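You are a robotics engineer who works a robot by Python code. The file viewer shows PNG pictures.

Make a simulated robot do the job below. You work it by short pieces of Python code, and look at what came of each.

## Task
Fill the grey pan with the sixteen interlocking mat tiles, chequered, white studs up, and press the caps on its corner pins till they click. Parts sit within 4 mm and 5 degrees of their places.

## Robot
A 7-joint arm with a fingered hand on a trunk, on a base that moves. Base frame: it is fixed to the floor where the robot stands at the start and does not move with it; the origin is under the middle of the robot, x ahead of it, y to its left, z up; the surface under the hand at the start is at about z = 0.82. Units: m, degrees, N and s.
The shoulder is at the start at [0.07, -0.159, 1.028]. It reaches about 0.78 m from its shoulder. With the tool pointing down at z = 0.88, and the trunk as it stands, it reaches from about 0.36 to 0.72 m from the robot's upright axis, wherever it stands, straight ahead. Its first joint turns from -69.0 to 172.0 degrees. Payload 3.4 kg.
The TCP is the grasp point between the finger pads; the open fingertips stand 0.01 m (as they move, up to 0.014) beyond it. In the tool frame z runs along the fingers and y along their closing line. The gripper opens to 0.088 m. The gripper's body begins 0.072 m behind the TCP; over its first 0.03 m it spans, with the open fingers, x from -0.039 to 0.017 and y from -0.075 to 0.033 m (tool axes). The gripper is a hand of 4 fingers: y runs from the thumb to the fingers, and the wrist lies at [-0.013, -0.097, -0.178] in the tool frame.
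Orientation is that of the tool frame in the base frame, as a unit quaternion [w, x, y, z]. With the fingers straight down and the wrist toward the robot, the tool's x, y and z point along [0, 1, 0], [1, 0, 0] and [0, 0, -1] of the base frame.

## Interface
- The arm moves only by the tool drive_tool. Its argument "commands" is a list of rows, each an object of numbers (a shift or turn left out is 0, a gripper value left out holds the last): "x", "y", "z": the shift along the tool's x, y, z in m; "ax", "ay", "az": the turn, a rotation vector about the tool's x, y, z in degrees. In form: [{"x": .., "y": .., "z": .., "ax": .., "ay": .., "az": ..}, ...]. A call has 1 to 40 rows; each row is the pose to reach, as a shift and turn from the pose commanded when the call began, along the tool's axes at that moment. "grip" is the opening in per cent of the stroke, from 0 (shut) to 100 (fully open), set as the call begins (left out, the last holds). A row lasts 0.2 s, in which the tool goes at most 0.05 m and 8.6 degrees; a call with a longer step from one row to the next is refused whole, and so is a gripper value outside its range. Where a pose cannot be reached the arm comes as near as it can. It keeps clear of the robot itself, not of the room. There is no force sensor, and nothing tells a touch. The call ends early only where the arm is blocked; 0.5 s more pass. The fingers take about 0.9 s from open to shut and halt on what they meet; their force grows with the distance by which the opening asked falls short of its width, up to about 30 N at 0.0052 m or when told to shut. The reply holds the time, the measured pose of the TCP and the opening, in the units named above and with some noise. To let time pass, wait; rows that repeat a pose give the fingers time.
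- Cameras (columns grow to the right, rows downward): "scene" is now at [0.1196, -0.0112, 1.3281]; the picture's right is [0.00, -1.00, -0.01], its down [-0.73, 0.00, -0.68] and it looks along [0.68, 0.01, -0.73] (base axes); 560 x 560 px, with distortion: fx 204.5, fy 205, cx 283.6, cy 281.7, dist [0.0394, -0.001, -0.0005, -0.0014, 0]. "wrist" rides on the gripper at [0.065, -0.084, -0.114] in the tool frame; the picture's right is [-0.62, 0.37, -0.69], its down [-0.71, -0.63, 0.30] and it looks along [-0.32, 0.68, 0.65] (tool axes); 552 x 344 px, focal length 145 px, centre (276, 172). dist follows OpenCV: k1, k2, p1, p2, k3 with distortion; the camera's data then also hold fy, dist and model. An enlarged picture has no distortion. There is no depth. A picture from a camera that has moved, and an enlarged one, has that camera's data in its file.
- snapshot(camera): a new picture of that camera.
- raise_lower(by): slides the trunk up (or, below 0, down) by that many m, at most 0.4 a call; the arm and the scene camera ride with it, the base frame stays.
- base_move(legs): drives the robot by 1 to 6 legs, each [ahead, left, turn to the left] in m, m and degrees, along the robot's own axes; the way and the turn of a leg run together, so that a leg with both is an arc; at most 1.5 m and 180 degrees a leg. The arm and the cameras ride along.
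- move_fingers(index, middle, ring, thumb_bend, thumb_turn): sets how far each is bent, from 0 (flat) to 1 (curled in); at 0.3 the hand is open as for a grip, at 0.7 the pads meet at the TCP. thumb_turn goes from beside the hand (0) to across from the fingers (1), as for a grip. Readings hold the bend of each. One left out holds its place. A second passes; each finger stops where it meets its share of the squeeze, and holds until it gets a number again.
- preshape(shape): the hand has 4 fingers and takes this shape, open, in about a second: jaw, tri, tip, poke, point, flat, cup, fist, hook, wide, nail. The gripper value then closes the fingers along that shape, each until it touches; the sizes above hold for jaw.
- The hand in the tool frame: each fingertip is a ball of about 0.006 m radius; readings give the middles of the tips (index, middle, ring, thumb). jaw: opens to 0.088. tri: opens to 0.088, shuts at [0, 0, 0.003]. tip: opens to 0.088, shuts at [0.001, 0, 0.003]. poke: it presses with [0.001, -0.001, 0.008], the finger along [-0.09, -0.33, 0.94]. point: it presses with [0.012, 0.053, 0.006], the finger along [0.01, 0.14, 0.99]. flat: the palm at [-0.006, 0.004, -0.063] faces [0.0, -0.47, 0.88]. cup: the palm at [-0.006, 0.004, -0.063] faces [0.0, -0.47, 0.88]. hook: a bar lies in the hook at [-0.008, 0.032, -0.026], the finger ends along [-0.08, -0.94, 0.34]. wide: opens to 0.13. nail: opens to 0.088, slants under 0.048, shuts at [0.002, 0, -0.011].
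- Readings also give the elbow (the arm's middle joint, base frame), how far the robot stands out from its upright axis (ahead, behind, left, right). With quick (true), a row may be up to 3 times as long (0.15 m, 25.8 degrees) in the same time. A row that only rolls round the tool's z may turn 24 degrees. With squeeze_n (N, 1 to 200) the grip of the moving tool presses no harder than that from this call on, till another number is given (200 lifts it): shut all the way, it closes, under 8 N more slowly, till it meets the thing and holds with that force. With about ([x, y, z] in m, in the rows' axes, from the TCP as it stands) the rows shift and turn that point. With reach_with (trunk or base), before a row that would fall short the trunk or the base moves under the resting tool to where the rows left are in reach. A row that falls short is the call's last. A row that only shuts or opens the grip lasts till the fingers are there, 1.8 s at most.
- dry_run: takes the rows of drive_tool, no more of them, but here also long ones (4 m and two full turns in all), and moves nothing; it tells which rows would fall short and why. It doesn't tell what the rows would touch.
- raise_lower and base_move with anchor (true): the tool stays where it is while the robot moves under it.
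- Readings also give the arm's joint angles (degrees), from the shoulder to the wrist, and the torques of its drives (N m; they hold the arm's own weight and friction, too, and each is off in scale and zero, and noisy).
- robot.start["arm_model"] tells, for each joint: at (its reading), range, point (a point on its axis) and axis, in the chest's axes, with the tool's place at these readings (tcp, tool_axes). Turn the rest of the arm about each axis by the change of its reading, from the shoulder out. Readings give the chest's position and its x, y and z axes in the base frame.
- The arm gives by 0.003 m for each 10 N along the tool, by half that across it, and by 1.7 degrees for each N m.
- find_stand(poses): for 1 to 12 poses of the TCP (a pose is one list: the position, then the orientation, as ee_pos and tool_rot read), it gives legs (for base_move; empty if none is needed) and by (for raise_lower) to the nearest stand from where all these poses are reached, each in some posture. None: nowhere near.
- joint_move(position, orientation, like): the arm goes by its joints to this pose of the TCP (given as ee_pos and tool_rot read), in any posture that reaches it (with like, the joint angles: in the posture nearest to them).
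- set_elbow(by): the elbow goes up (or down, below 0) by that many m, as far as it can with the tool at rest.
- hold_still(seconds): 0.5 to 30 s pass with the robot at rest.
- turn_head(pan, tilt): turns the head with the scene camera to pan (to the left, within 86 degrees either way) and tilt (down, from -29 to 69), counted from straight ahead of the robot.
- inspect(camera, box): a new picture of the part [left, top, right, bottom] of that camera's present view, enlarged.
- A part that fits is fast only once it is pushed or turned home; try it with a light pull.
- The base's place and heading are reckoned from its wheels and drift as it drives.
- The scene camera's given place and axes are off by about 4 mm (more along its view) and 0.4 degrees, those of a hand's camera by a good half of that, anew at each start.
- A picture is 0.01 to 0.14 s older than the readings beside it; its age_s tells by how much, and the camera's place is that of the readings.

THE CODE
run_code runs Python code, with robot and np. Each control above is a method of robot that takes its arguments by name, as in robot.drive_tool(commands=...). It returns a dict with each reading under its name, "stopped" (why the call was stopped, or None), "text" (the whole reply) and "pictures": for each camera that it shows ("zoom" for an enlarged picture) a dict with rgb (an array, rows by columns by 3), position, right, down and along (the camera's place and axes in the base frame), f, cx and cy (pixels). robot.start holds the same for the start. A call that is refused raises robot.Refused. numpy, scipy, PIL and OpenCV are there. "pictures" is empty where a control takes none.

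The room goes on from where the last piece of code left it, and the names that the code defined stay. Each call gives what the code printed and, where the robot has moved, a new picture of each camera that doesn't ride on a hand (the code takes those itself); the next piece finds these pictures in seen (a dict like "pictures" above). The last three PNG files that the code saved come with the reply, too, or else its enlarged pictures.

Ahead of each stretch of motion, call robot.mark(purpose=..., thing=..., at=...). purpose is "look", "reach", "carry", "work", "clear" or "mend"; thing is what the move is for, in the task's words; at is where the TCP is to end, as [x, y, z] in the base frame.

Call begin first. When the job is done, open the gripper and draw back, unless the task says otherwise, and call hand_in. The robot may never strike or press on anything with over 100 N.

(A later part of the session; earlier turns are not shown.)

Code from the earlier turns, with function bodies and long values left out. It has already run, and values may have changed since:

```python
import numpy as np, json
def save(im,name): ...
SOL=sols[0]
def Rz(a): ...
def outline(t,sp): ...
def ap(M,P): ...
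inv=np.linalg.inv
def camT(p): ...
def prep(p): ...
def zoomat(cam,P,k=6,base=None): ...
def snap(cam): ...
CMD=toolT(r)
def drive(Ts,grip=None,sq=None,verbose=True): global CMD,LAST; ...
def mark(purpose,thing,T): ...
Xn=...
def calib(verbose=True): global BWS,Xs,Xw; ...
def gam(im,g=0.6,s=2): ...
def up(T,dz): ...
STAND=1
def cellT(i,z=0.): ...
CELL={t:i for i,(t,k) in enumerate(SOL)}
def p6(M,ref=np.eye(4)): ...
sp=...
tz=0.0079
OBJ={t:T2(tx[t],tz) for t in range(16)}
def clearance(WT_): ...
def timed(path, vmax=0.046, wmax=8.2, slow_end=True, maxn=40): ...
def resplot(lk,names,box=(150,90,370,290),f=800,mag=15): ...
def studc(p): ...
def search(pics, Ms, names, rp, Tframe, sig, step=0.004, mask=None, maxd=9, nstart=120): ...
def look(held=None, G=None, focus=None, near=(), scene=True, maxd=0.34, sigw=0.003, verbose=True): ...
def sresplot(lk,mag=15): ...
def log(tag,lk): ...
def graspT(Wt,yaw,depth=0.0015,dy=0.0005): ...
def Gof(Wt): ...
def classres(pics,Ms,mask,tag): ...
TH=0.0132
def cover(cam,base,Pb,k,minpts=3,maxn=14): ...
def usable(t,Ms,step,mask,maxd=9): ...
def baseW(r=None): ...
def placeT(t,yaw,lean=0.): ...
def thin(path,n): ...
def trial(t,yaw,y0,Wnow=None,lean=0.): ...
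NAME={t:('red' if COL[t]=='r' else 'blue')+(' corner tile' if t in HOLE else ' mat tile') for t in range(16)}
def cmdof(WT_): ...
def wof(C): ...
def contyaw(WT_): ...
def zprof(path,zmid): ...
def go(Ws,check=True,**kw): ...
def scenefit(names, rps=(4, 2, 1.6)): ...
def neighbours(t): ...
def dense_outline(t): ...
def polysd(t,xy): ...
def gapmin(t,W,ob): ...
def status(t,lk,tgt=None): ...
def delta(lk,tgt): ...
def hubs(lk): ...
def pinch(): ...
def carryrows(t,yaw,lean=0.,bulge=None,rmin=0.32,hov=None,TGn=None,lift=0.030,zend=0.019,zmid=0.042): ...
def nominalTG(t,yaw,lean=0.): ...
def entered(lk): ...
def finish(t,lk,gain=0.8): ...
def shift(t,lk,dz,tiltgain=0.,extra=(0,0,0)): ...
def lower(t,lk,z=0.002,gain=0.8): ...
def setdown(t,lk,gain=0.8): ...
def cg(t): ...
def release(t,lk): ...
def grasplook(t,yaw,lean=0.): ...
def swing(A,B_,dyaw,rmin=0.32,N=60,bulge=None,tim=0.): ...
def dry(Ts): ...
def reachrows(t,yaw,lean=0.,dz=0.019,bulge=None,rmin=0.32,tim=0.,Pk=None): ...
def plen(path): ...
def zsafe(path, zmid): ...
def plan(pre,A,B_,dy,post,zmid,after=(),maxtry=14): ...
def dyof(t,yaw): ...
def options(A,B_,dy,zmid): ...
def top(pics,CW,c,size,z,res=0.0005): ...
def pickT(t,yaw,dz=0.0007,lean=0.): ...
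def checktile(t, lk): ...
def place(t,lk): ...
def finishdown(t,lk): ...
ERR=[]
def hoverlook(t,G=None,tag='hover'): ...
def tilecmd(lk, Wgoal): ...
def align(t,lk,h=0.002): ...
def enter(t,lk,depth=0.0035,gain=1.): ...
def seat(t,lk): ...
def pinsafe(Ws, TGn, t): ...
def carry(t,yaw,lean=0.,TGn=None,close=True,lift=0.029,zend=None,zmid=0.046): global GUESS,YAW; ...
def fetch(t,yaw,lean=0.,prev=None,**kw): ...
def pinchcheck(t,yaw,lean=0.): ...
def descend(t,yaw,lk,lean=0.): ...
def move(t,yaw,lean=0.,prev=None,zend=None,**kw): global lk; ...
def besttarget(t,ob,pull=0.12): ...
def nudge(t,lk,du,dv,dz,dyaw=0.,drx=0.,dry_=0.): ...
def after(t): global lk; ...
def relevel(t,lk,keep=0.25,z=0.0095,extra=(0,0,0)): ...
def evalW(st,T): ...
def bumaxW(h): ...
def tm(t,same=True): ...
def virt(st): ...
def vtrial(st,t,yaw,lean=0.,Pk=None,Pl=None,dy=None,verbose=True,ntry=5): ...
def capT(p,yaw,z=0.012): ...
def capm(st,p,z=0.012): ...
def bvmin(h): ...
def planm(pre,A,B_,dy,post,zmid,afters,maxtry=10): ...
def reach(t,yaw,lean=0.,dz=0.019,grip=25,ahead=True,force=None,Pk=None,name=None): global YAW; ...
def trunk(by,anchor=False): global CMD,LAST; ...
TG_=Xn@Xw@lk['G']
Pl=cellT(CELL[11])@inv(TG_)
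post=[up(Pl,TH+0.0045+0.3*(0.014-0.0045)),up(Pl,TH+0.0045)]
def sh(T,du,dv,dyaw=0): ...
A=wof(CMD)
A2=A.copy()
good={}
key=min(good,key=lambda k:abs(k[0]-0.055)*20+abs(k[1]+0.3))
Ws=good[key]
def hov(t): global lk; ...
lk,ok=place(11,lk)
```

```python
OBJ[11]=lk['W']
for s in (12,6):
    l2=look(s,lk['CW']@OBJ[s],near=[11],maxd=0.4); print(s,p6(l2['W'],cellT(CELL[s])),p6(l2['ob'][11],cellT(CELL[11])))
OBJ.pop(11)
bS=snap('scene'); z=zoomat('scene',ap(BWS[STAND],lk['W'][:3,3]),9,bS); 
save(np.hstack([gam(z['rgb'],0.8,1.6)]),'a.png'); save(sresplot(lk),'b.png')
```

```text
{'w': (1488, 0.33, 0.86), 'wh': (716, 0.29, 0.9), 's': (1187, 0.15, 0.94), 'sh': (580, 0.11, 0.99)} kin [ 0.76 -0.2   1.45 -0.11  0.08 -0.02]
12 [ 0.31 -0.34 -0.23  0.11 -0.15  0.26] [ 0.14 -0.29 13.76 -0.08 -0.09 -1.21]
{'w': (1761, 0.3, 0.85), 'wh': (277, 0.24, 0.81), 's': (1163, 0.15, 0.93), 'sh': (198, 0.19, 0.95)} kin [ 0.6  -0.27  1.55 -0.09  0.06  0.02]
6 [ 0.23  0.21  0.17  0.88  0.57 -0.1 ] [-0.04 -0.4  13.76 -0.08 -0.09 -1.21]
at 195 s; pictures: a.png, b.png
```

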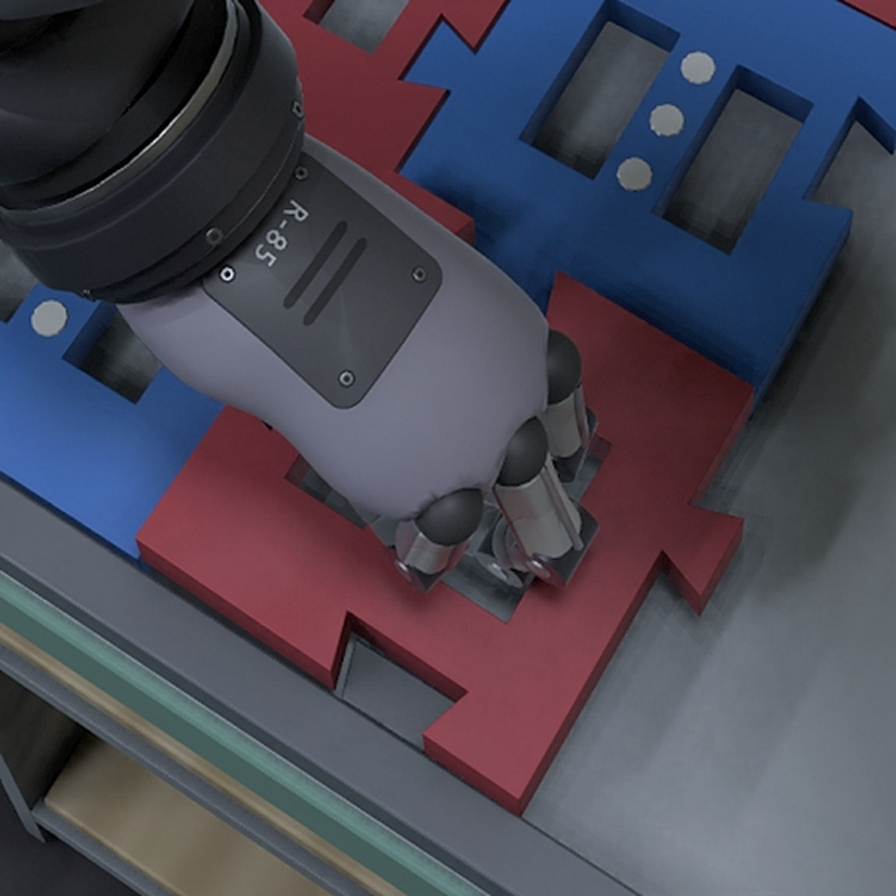

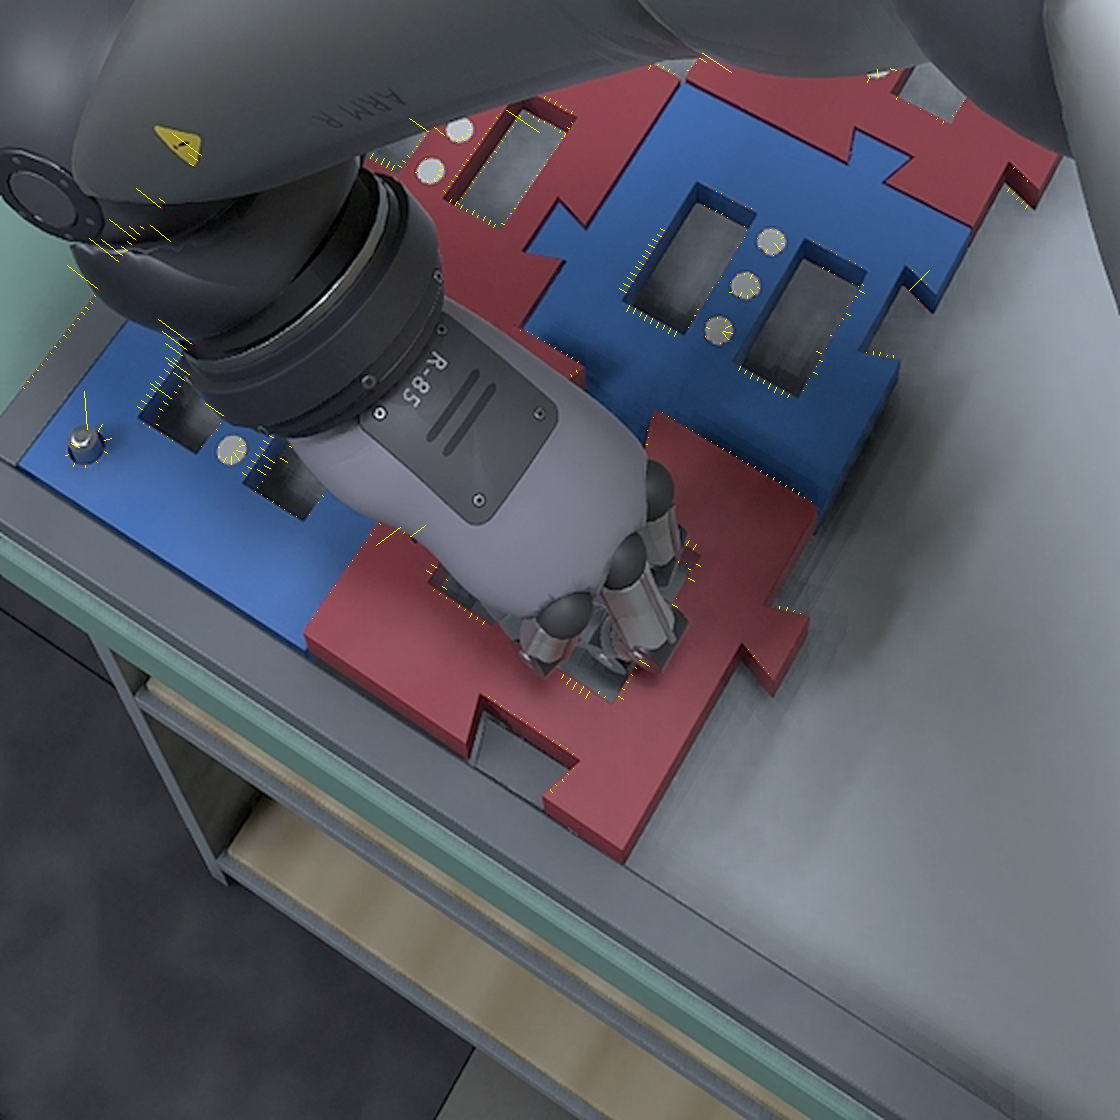

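```python
lk=nudge(11,lk,0.2,0.15,1.2,dyaw=1.0); print(entered(lk),np.round(delta(lk,besttarget(11,lk['ob'])),2))
```

```text
t 196.0 stop None err [1.2 1.2 0.5] [-0.22  0.21  0.29] w 0.0097 q [97, -14, 39, 76, 127, 81, 12] chest z 1.2185
[0.0005, -0.0098, 1.0]
{'w': (2408, 0.3, 0.88), 'wh': (378, 0.21, 0.93), 's': (1617, 0.16, 0.96), 'sh': (521, 0.13, 0.97)} kin [ 0.48 -0.04  0.7  -0.06  0.02  0.02]
   seen-cmd [ 0.74  1.34  0.62 -0.23 -0.19 -0.27]
tile [-1.000e-02 -4.100e-01  1.377e+01  2.000e-02  3.000e-02 -1.170e+00] in hand [ 0.55  0.3  -0.91  2.46 -0.17 -0.95] gaps {'pan': np.float64(-0.27), 6: np.float64(-0.21), 14: np.float64(2.27), 12: np.float64(-0.41)}
   nb 6 [ 0.26  0.3  -0.03] was [0.55 0.33 0.01]
   nb 14 [-0.01  0.19  0.07] was [0.29 0.29 0.04]
   nb 12 [ 0.09 -0.27  0.25] was [ 0.03 -0.35  0.29]
False [-0.06 -0.24 -0.99]
at 196 s; pictures: scene, 2428_zoom.png, 2429_zoom.png, 2430_zoom.png
```

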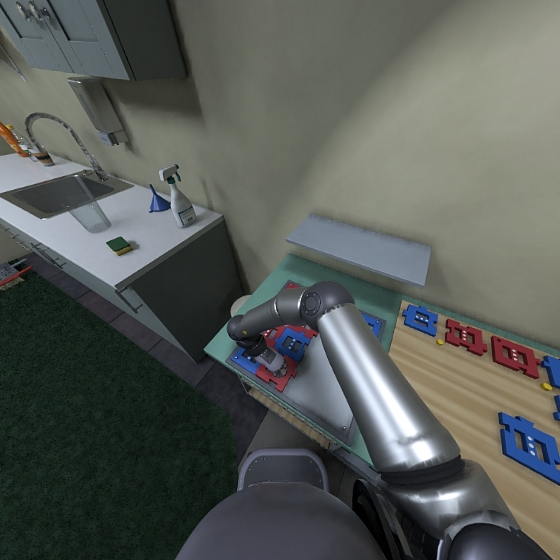

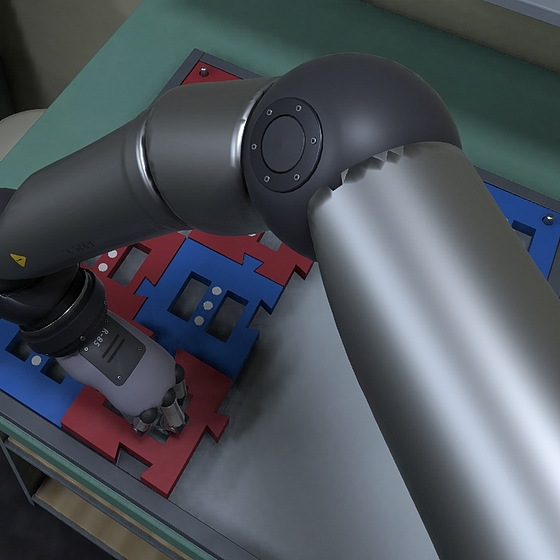

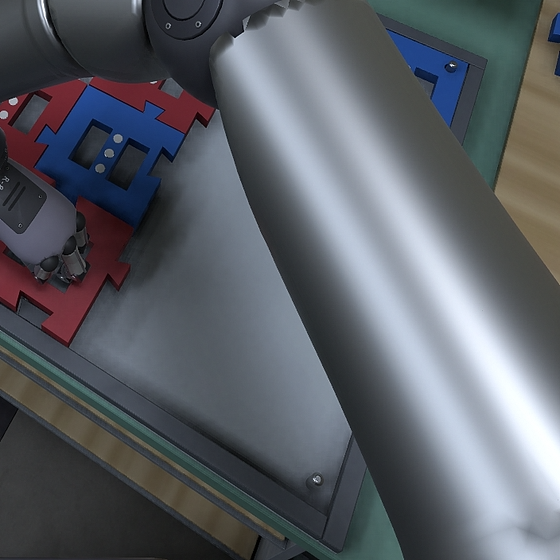

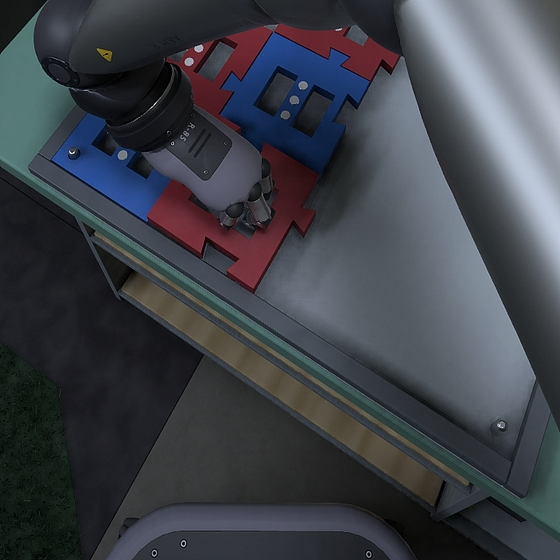

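```python
mark('mend',NAME[11],cmdof(Pl)); lk=nudge(11,lk,0.1,0.2,3.8,dyaw=0.0); print(np.round(delta(lk,besttarget(11,lk['ob'])),2))
```

```text
t 196.6 stop None err [ 0.6  0.8 -2.4] [-0.1   0.21 -0.06] w 0.0097 q [97, -14, 39, 77, 127, 81, 12] chest z 1.2189
[0.0011, -0.0093, 1.0]
{'w': (2526, 0.3, 0.91), 'wh': (368, 0.2, 0.93), 's': (1609, 0.16, 0.95), 'sh': (510, 0.11, 0.98)} kin [-0.14  0.75  1.93 -0.03  0.13  0.03]
   seen-cmd [ 0.56  1.54 -2.32 -0.16 -0.17 -0.03]
tile [ 0.07  0.02 13.97 -0.03 -0.03 -1.23] in hand [ 0.68  0.22 -0.24  2.34 -0.1  -0.65] gaps {'pan': np.float64(-0.22), 6: np.float64(-0.23), 14: np.float64(1.89), 12: np.float64(-0.56)}
   nb 6 [ 0.25  0.3  -0.05] was [0.55 0.33 0.01]
   nb 14 [-0.01  0.19  0.06] was [0.29 0.29 0.04]
   nb 12 [ 0.09 -0.17  0.25] was [ 0.03 -0.35  0.29]
[ 0.01  0.14 -1.12]
at 197 s; pictures: scene, 2452_zoom.png, 2453_zoom.png, 2454_zoom.png
```

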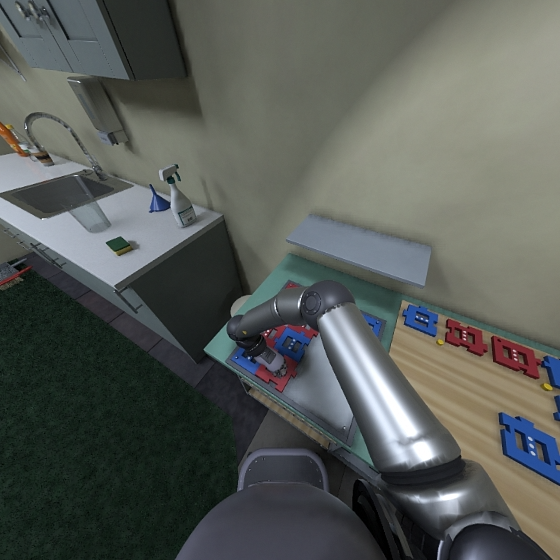

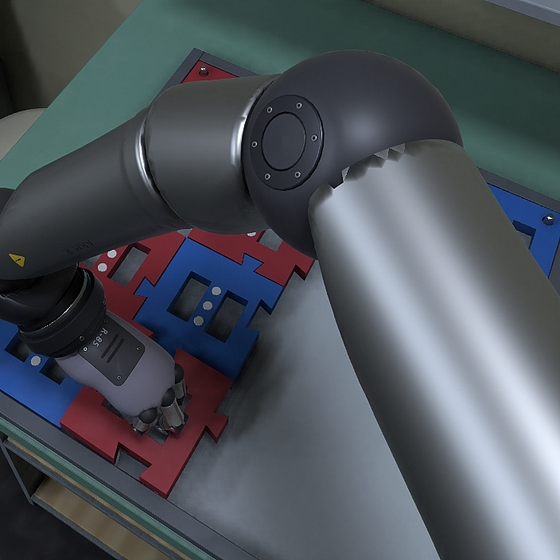

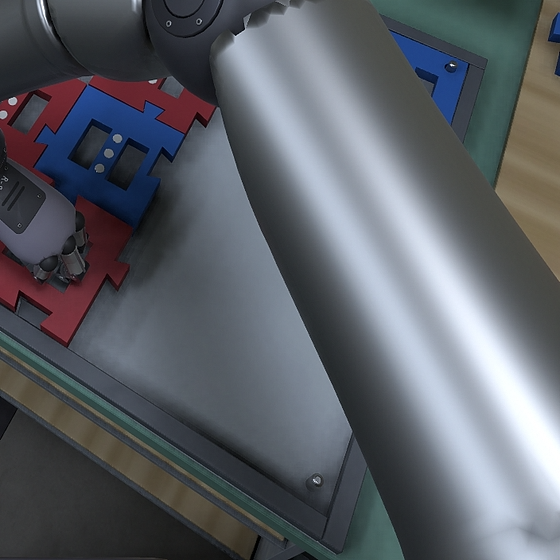

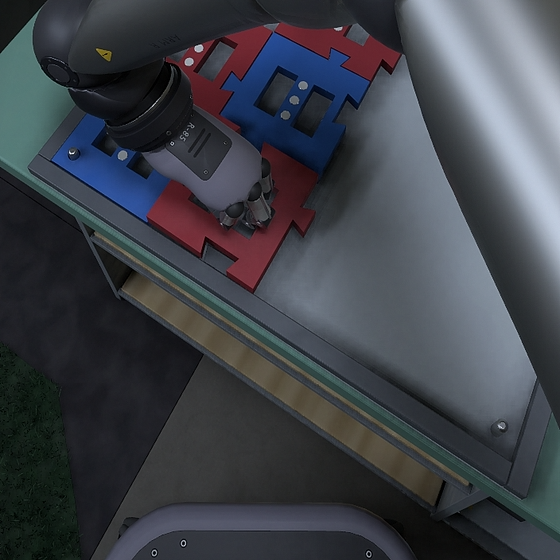

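```python
lk=nudge(11,lk,0.05,-0.1,0.6,dyaw=1.2); print(np.round(delta(lk,besttarget(11,lk['ob'])),2),p6(besttarget(11,lk['ob']),cellT(CELL[11])))
save(sresplot(lk),'b.png')
```

```text
t 197.1 stop None err [ 1.9  0.6 -2.3] [-0.23  0.07  0.34] w 0.0096 q [98, -14, 39, 77, 127, 81, 12] chest z 1.2191
[0.0014, -0.0092, 1.0]
{'w': (2140, 0.26, 0.86), 'wh': (393, 0.17, 0.94), 's': (1627, 0.16, 0.95), 'sh': (575, 0.11, 0.98)} kin [ 1.22  0.66  0.79 -0.1   0.13 -0.08]
   seen-cmd [ 1.64  1.8  -2.12 -0.01 -0.19 -0.46]
tile [ 1.04  0.22 14.63 -0.24  0.38 -0.  ] in hand [ 0.53  0.17 -0.11  1.98 -0.51 -1.11] gaps {'pan': np.float64(0.17), 6: np.float64(-0.07), 14: np.float64(0.65), 12: np.float64(-0.32)}
   nb 6 [ 0.26  0.28 -0.02] was [0.55 0.33 0.01]
   nb 14 [0.   0.17 0.07] was [0.29 0.29 0.04]
   nb 12 [ 0.09 -0.24  0.19] was [ 0.03 -0.35  0.29]
[0.87 0.28 0.14] [ 0.09 -0.11  0.    0.    0.   -0.14]
at 197 s; pictures: scene, b.png
```

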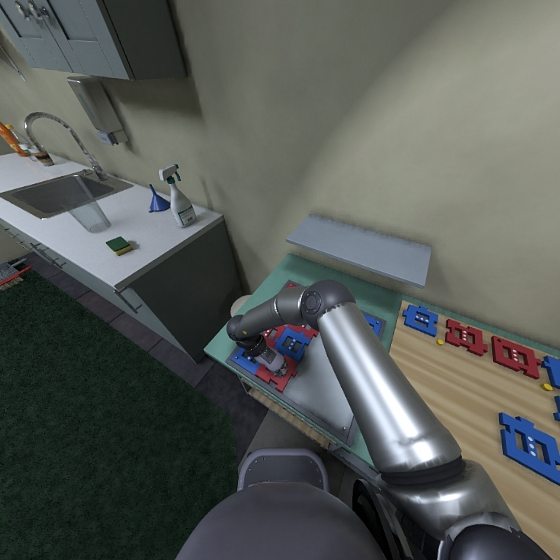

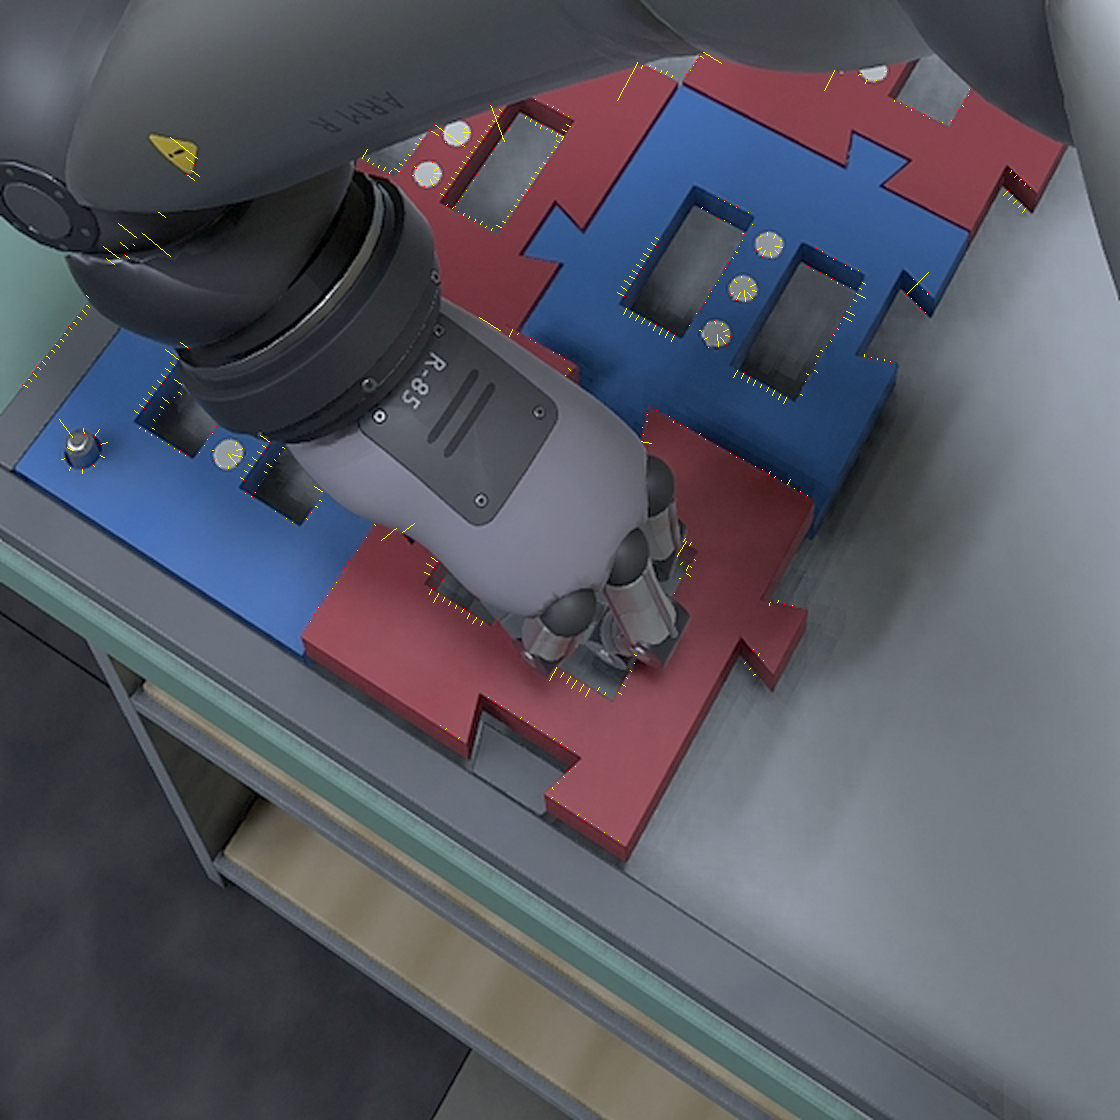

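```python
ERR[:]=[np.array([1.05,1.7,-1.8,-0.1,-0.15,-0.25])]*3
mark('carry',NAME[11],cmdof(Pl)); lk=enter(11,lk); print(entered(lk))
if entered(lk):
    lk,ok=finishdown(11,lk)
    if ok: after(11)
save(sresplot(lk),'b.png')
```

```text
target [ 0.09 -0.11 -0.14] off [0.87 0.28 0.14]
t 198.1 stop None err [0.6 3.3 0.7] [-0.07  0.22 -0.13] w 0.0097 q [97, -14, 39, 77, 126, 80, 12] chest z 1.2192
[0.0008, -0.0092, 1.0]
{'w': (2541, 0.27, 0.9), 'wh': (482, 0.17, 0.93), 's': (1543, 0.15, 0.96), 'sh': (522, 0.12, 0.99)} kin [0.11 0.48 0.23 0.   0.11 0.02]
   seen-cmd [ 0.9   2.48  0.65 -0.   -0.3   0.11]
tile [-0.17  1.46 12.65 -4.27 -1.47  0.24] in hand [ 0.4  -0.6  -0.63 -2.38  0.85 -1.15] gaps {'pan': np.float64(0.23), 6: np.float64(0.35), 14: np.float64(0.79), 12: np.float64(-0.35)}
   nb 6 [ 0.29  0.3  -0.01] was [0.55 0.33 0.01]
   nb 14 [0.02 0.15 0.07] was [0.29 0.29 0.04]
   nb 12 [ 0.13 -0.24  0.2 ] was [ 0.03 -0.35  0.29]
False
at 198 s; pictures: scene, b.png
```

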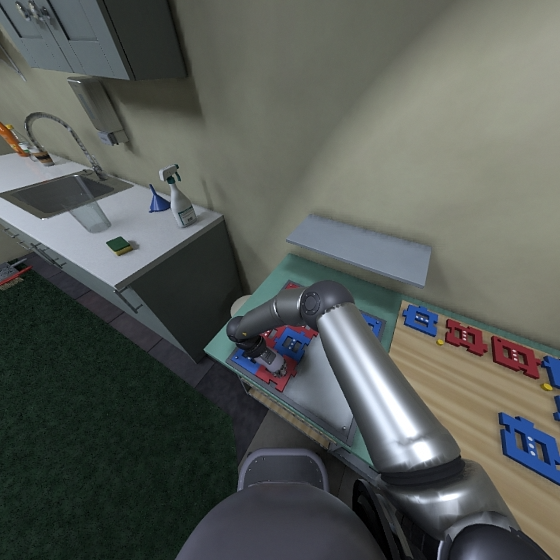

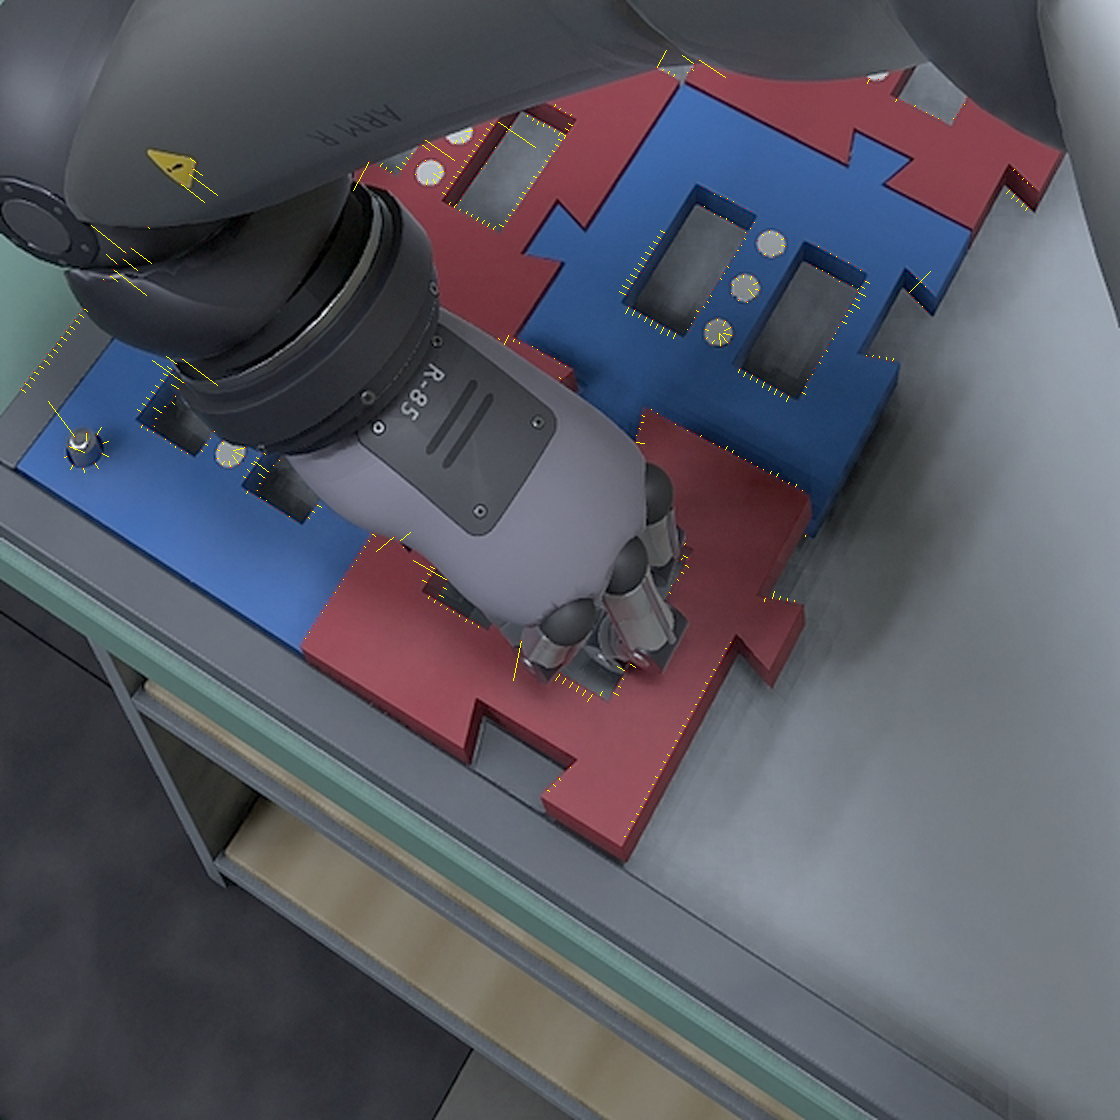

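```python
mark('mend',NAME[11],cmdof(Pl)); lk=relevel(11,lk,z=0.0115); print(entered(lk))
if entered(lk):
    lk,ok=finishdown(11,lk)
    if ok: after(11)
save(sresplot(lk),'b.png')
```

```text
off [-0.01  0.59  0.35]
t 198.8 stop None err [0.6 1.6 1.6] [-0.44  0.4   0.07] w 0.009 q [98, -12, 40, 80, 126, 77, 13] chest z 1.2199
[0.0004, -0.0097, 1.0]
{'w': (1740, 0.32, 0.86), 'wh': (469, 0.16, 0.95), 's': (1576, 0.15, 0.96), 'sh': (377, 0.14, 0.95)} kin [-0.45  0.51  0.86 -0.03  0.15  0.01]
   seen-cmd [ 0.72  2.58  2.05 -0.45 -0.44 -0.09]
tile [-0.04  0.76 13.11 -2.26 -0.8   0.2 ] in hand [ 0.45 -1.13 -0.84 -3.12  1.13 -1.67] gaps {'pan': np.float64(0.46), 6: np.float64(0.49), 14: np.float64(0.97), 12: np.float64(-0.26)}
   nb 6 [ 0.27  0.31 -0.14] was [0.55 0.33 0.01]
   nb 14 [ 0.02  0.34 -0.02] was [0.29 0.29 0.04]
   nb 12 [ 0.12 -0.32  0.26] was [ 0.03 -0.35  0.29]
False
at 199 s; pictures: scene, b.png
```

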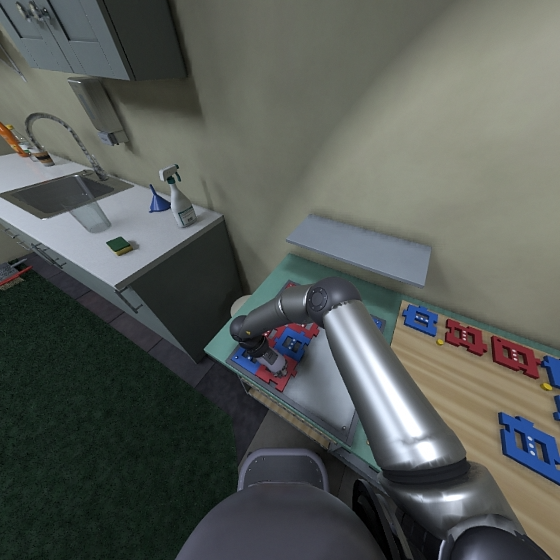

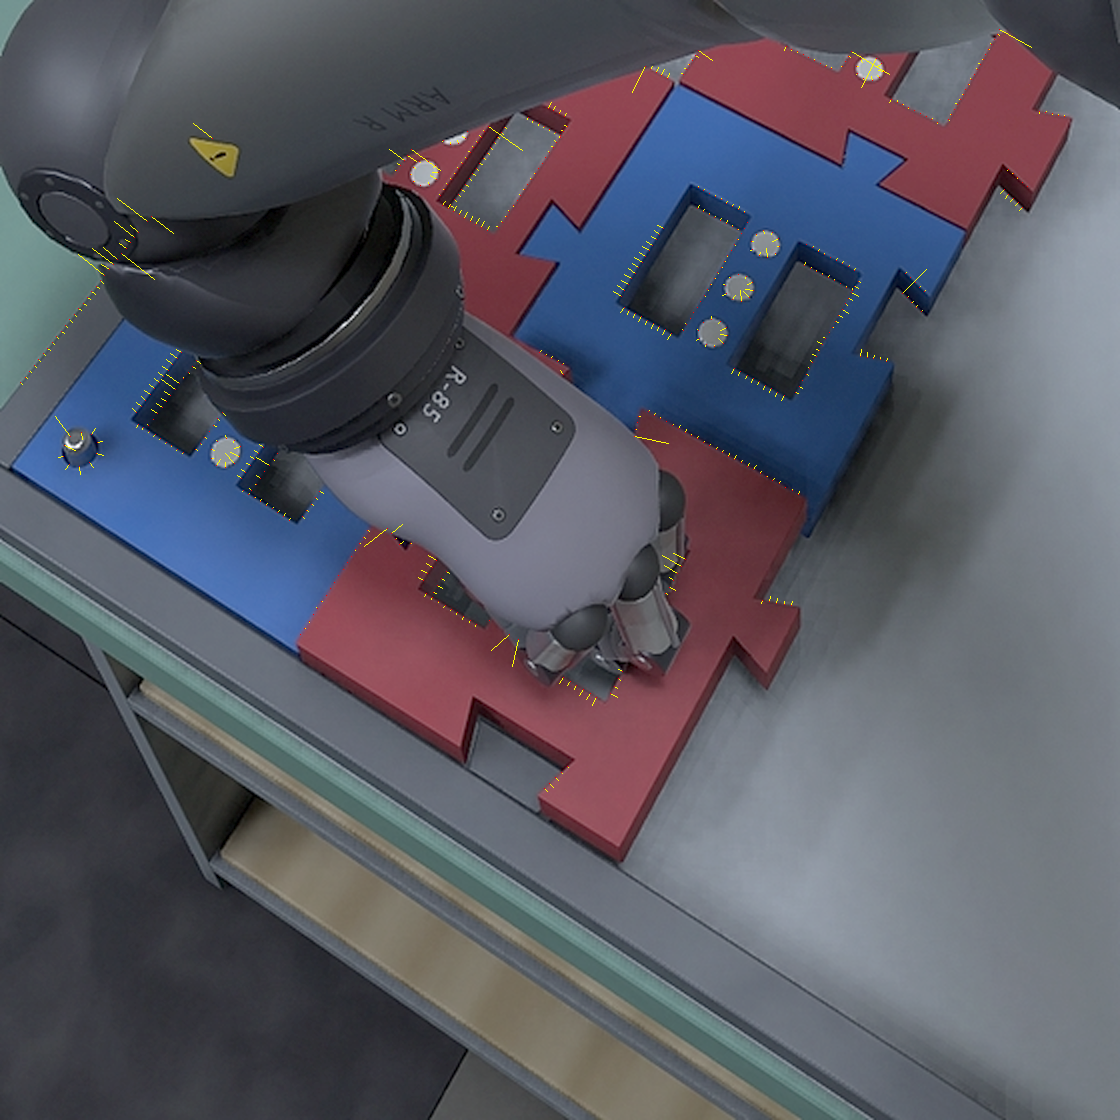

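```python
lk=nudge(11,lk,0.0,-1.6,1.0,dyaw=-0.2); print(entered(lk),np.round(delta(lk,besttarget(11,lk['ob'])),2))
save(sresplot(lk),'b.png')
```

```text
t 199.3 stop None err [0.8 2.7 0.6] [-0.33  0.39 -0.02] w 0.0088 q [99, -11, 40, 81, 126, 77, 13] chest z 1.2207
[0.0005, -0.009, 1.0]
{'w': (1915, 0.35, 0.88), 'wh': (345, 0.15, 0.97), 's': (1564, 0.14, 0.96), 'sh': (375, 0.13, 0.96)} kin [-0.04  0.21  0.01 -0.01  0.   -0.  ]
   seen-cmd [ 0.72  3.74  1.06 -0.35 -0.36  0.03]
tile [ 0.    0.64 13.1  -2.21 -0.86  0.23] in hand [ 0.47 -1.46 -0.82 -3.17  1.29 -1.77] gaps {'pan': np.float64(0.55), 6: np.float64(0.4), 14: np.float64(0.97), 12: np.float64(-0.2)}
   nb 6 [ 0.24  0.44 -0.01] was [0.55 0.33 0.01]
   nb 14 [ 0.03  0.28 -0.07] was [0.29 0.29 0.04]
   nb 12 [ 0.15 -0.34  0.26] was [ 0.03 -0.35  0.29]
False [0.15 0.36 0.45]
at 199 s; pictures: scene, b.png
```

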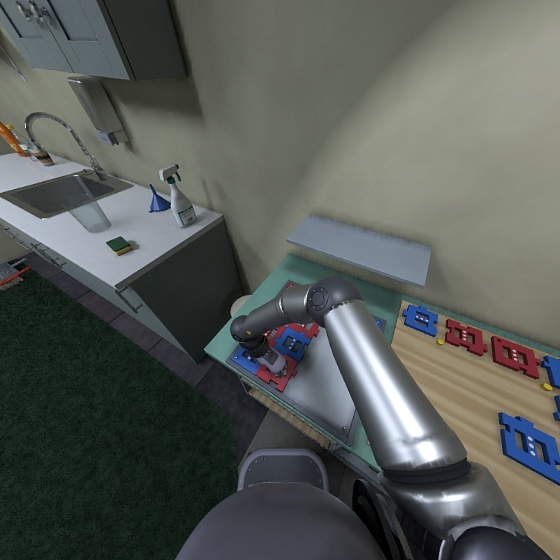

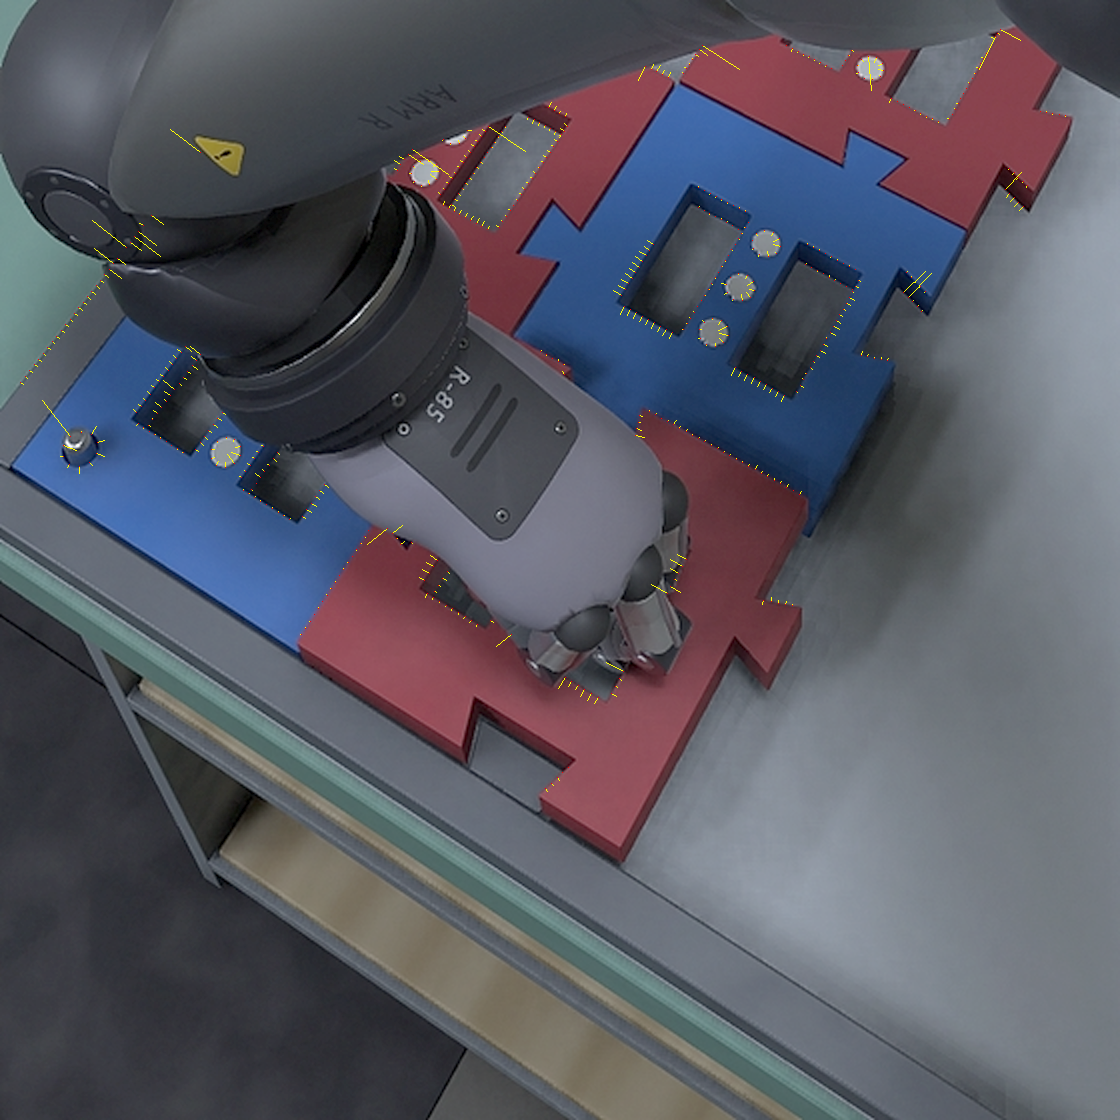

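```python
lk=nudge(11,lk,0.0,0.6,2.7,dyaw=-0.1); print(entered(lk),np.round(delta(lk,besttarget(11,lk['ob'])),2))
save(sresplot(lk),'b.png')
```

```text
t 199.8 stop None err [ 2.1  2.2 -2. ] [-0.33  0.38 -0.12] w 0.0084 q [99, -11, 40, 81, 126, 77, 13] chest z 1.2194
[0.0009, -0.0089, 1.0]
{'w': (1912, 0.36, 0.88), 'wh': (339, 0.15, 0.97), 's': (1594, 0.14, 0.96), 'sh': (440, 0.13, 0.96)} kin [ 0.49 -0.45  0.81 -0.17  0.04  0.07]
   seen-cmd [ 1.18  3.02 -0.97 -0.28 -0.33  0.14]
tile [ 0.22  0.4  13.36 -1.37 -0.54  0.15] in hand [ 0.23 -1.34 -0.4  -2.4   0.98 -1.69] gaps {'pan': np.float64(0.51), 6: np.float64(0.49), 14: np.float64(0.95), 12: np.float64(-0.09)}
   nb 6 [ 0.23  0.45 -0.  ] was [0.55 0.33 0.01]
   nb 14 [ 0.05  0.27 -0.07] was [0.29 0.29 0.04]
   nb 12 [ 0.19 -0.35  0.28] was [ 0.03 -0.35  0.29]
False [0.27 0.33 0.39]
at 200 s; pictures: scene, b.png
```

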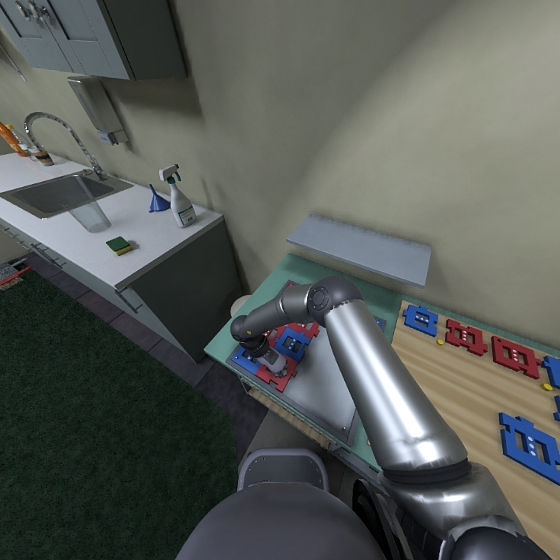

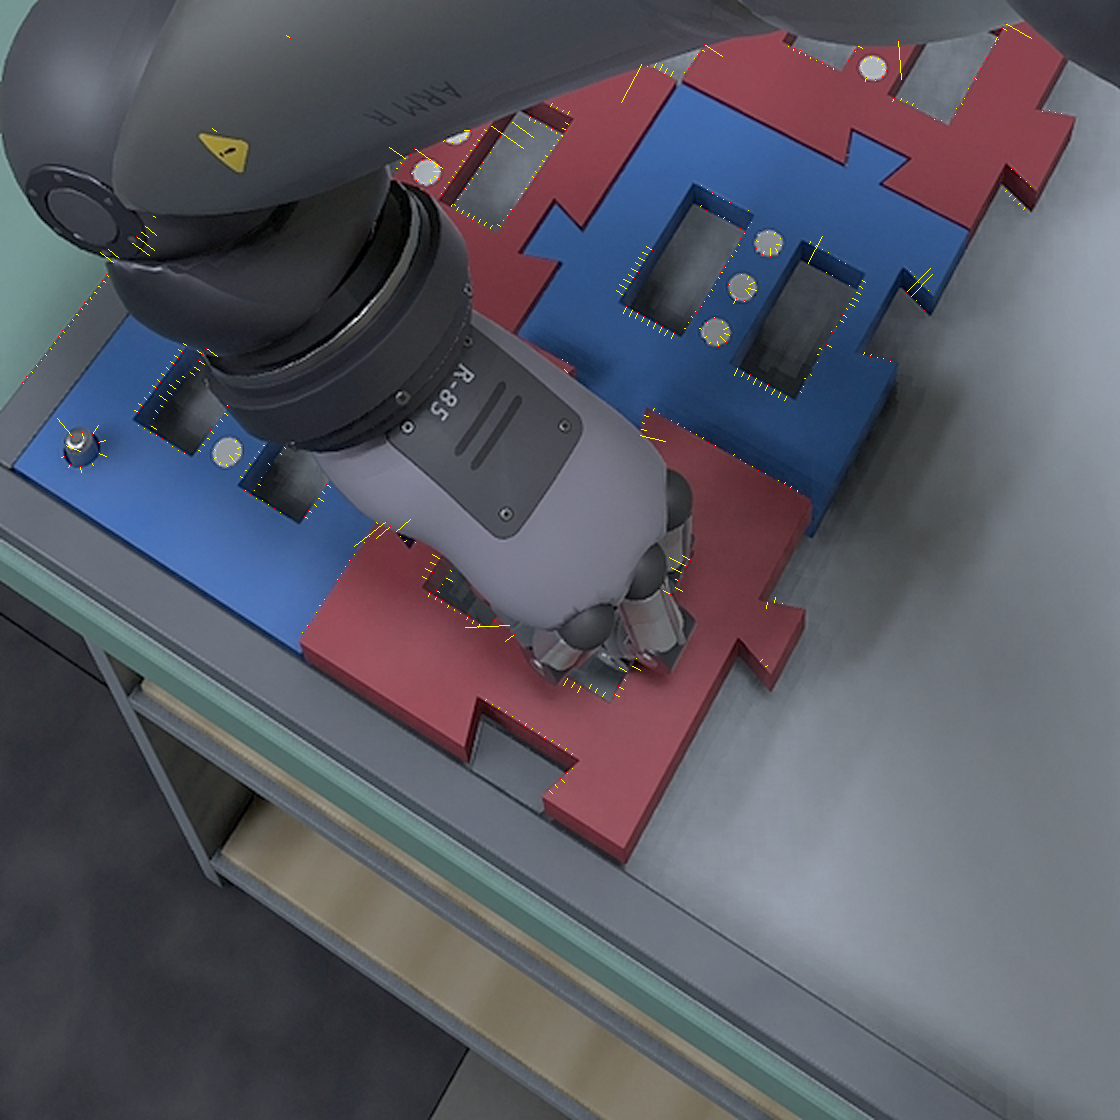

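```python
lk=nudge(11,lk,-0.3,-1.0,0.7,dyaw=-0.3); print(entered(lk),np.round(delta(lk,besttarget(11,lk['ob'])),2))
save(sresplot(lk),'b.png')
```

```text
t 200.2 stop None err [ 2.5  2.7 -2.4] [-0.09  0.37  0.05] w 0.0083 q [99, -11, 40, 81, 126, 76, 13] chest z 1.2194
[0.001, -0.0089, 1.0]
{'w': (1854, 0.35, 0.88), 'wh': (384, 0.18, 0.94), 's': (1592, 0.15, 0.95), 'sh': (470, 0.13, 0.97)} kin [ 0.72 -0.32  0.54 -0.    0.03  0.05]
   seen-cmd [ 1.6   3.54 -1.27 -0.17 -0.35  0.11]
tile [ 0.44 -0.15 13.49 -0.71 -0.14 -0.13] in hand [ 0.33 -1.27 -0.15 -1.86  0.55 -1.73] gaps {'pan': np.float64(0.28), 6: np.float64(0.08), 14: np.float64(1.38), 12: np.float64(0.06)}
   nb 6 [ 0.24  0.34 -0.06] was [0.55 0.33 0.01]
   nb 14 [ 0.06  0.23 -0.02] was [0.29 0.29 0.04]
   nb 12 [ 0.19 -0.37  0.29] was [ 0.03 -0.35  0.29]
False [ 0.46 -0.    0.13]
at 200 s; pictures: scene, b.png
```

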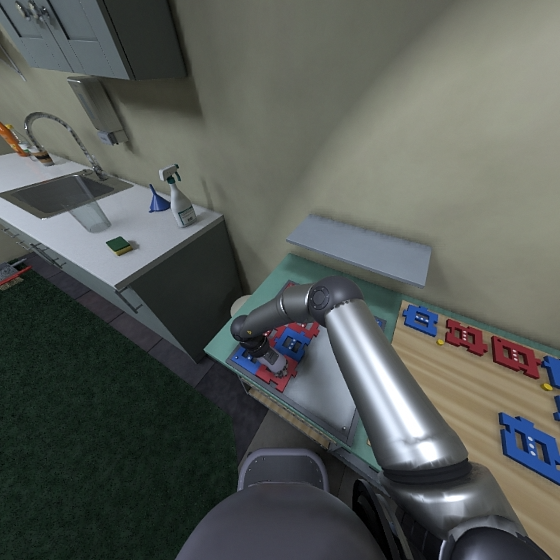

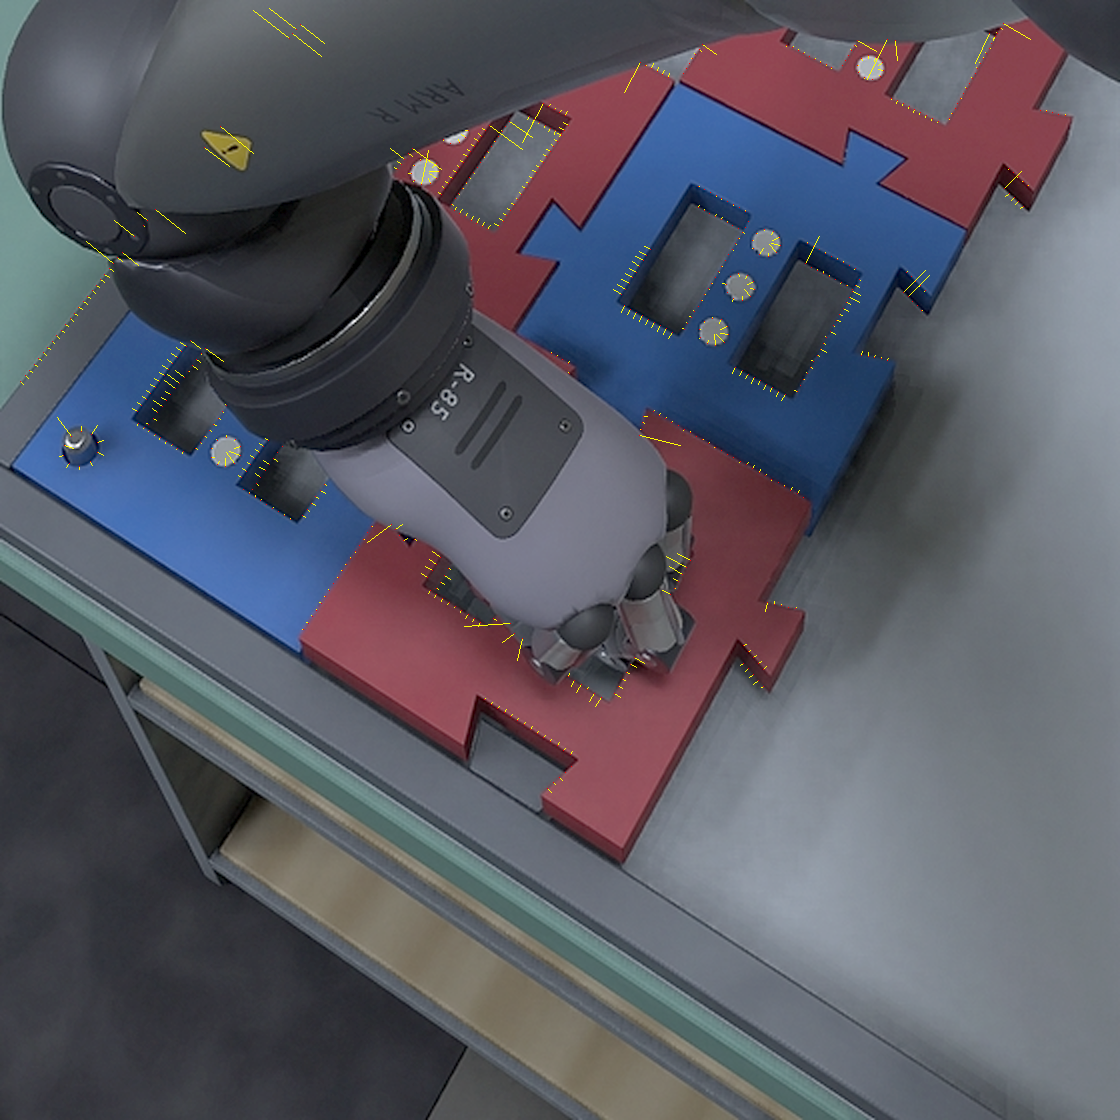

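```python
print(SOL[CELL[11]]); O=outline(11,sp) if 'sp' in globals() else None
Wt=lk['W']; ol=dense_outline(11); print(type(ol), np.shape(ol))
bW=prep(snap('wrist')); bS=snap('scene'); Cw=camT(bW)
def wz(P,k=8): return zoomat('wrist',ap(Cw@lk['CW'],np.array(P)),k,bW)
def sz(P,k=22): return zoomat('scene',ap(camT(bS)@lk['cw']['s'],np.array(P)),k,bS)
a=wz((-0.107,0.062,0.003),7); b_=wz((-0.15,0.095,0.003),6); c_=sz((-0.193,0.032,0.004)); d_=sz((-0.105,0.02,0.006),16)
save(np.vstack([gam(a['rgb'],0.6,2),gam(b_['rgb'],0.6,2)]),'a.png'); save(np.hstack([gam(c_['rgb'],0.6,1.2),gam(d_['rgb'],0.6,1.2)]),'b.png')
```

```text
(11, 1)
<class 'numpy.ndarray'> (126, 2)
at 200 s; pictures: a.png, b.png
```

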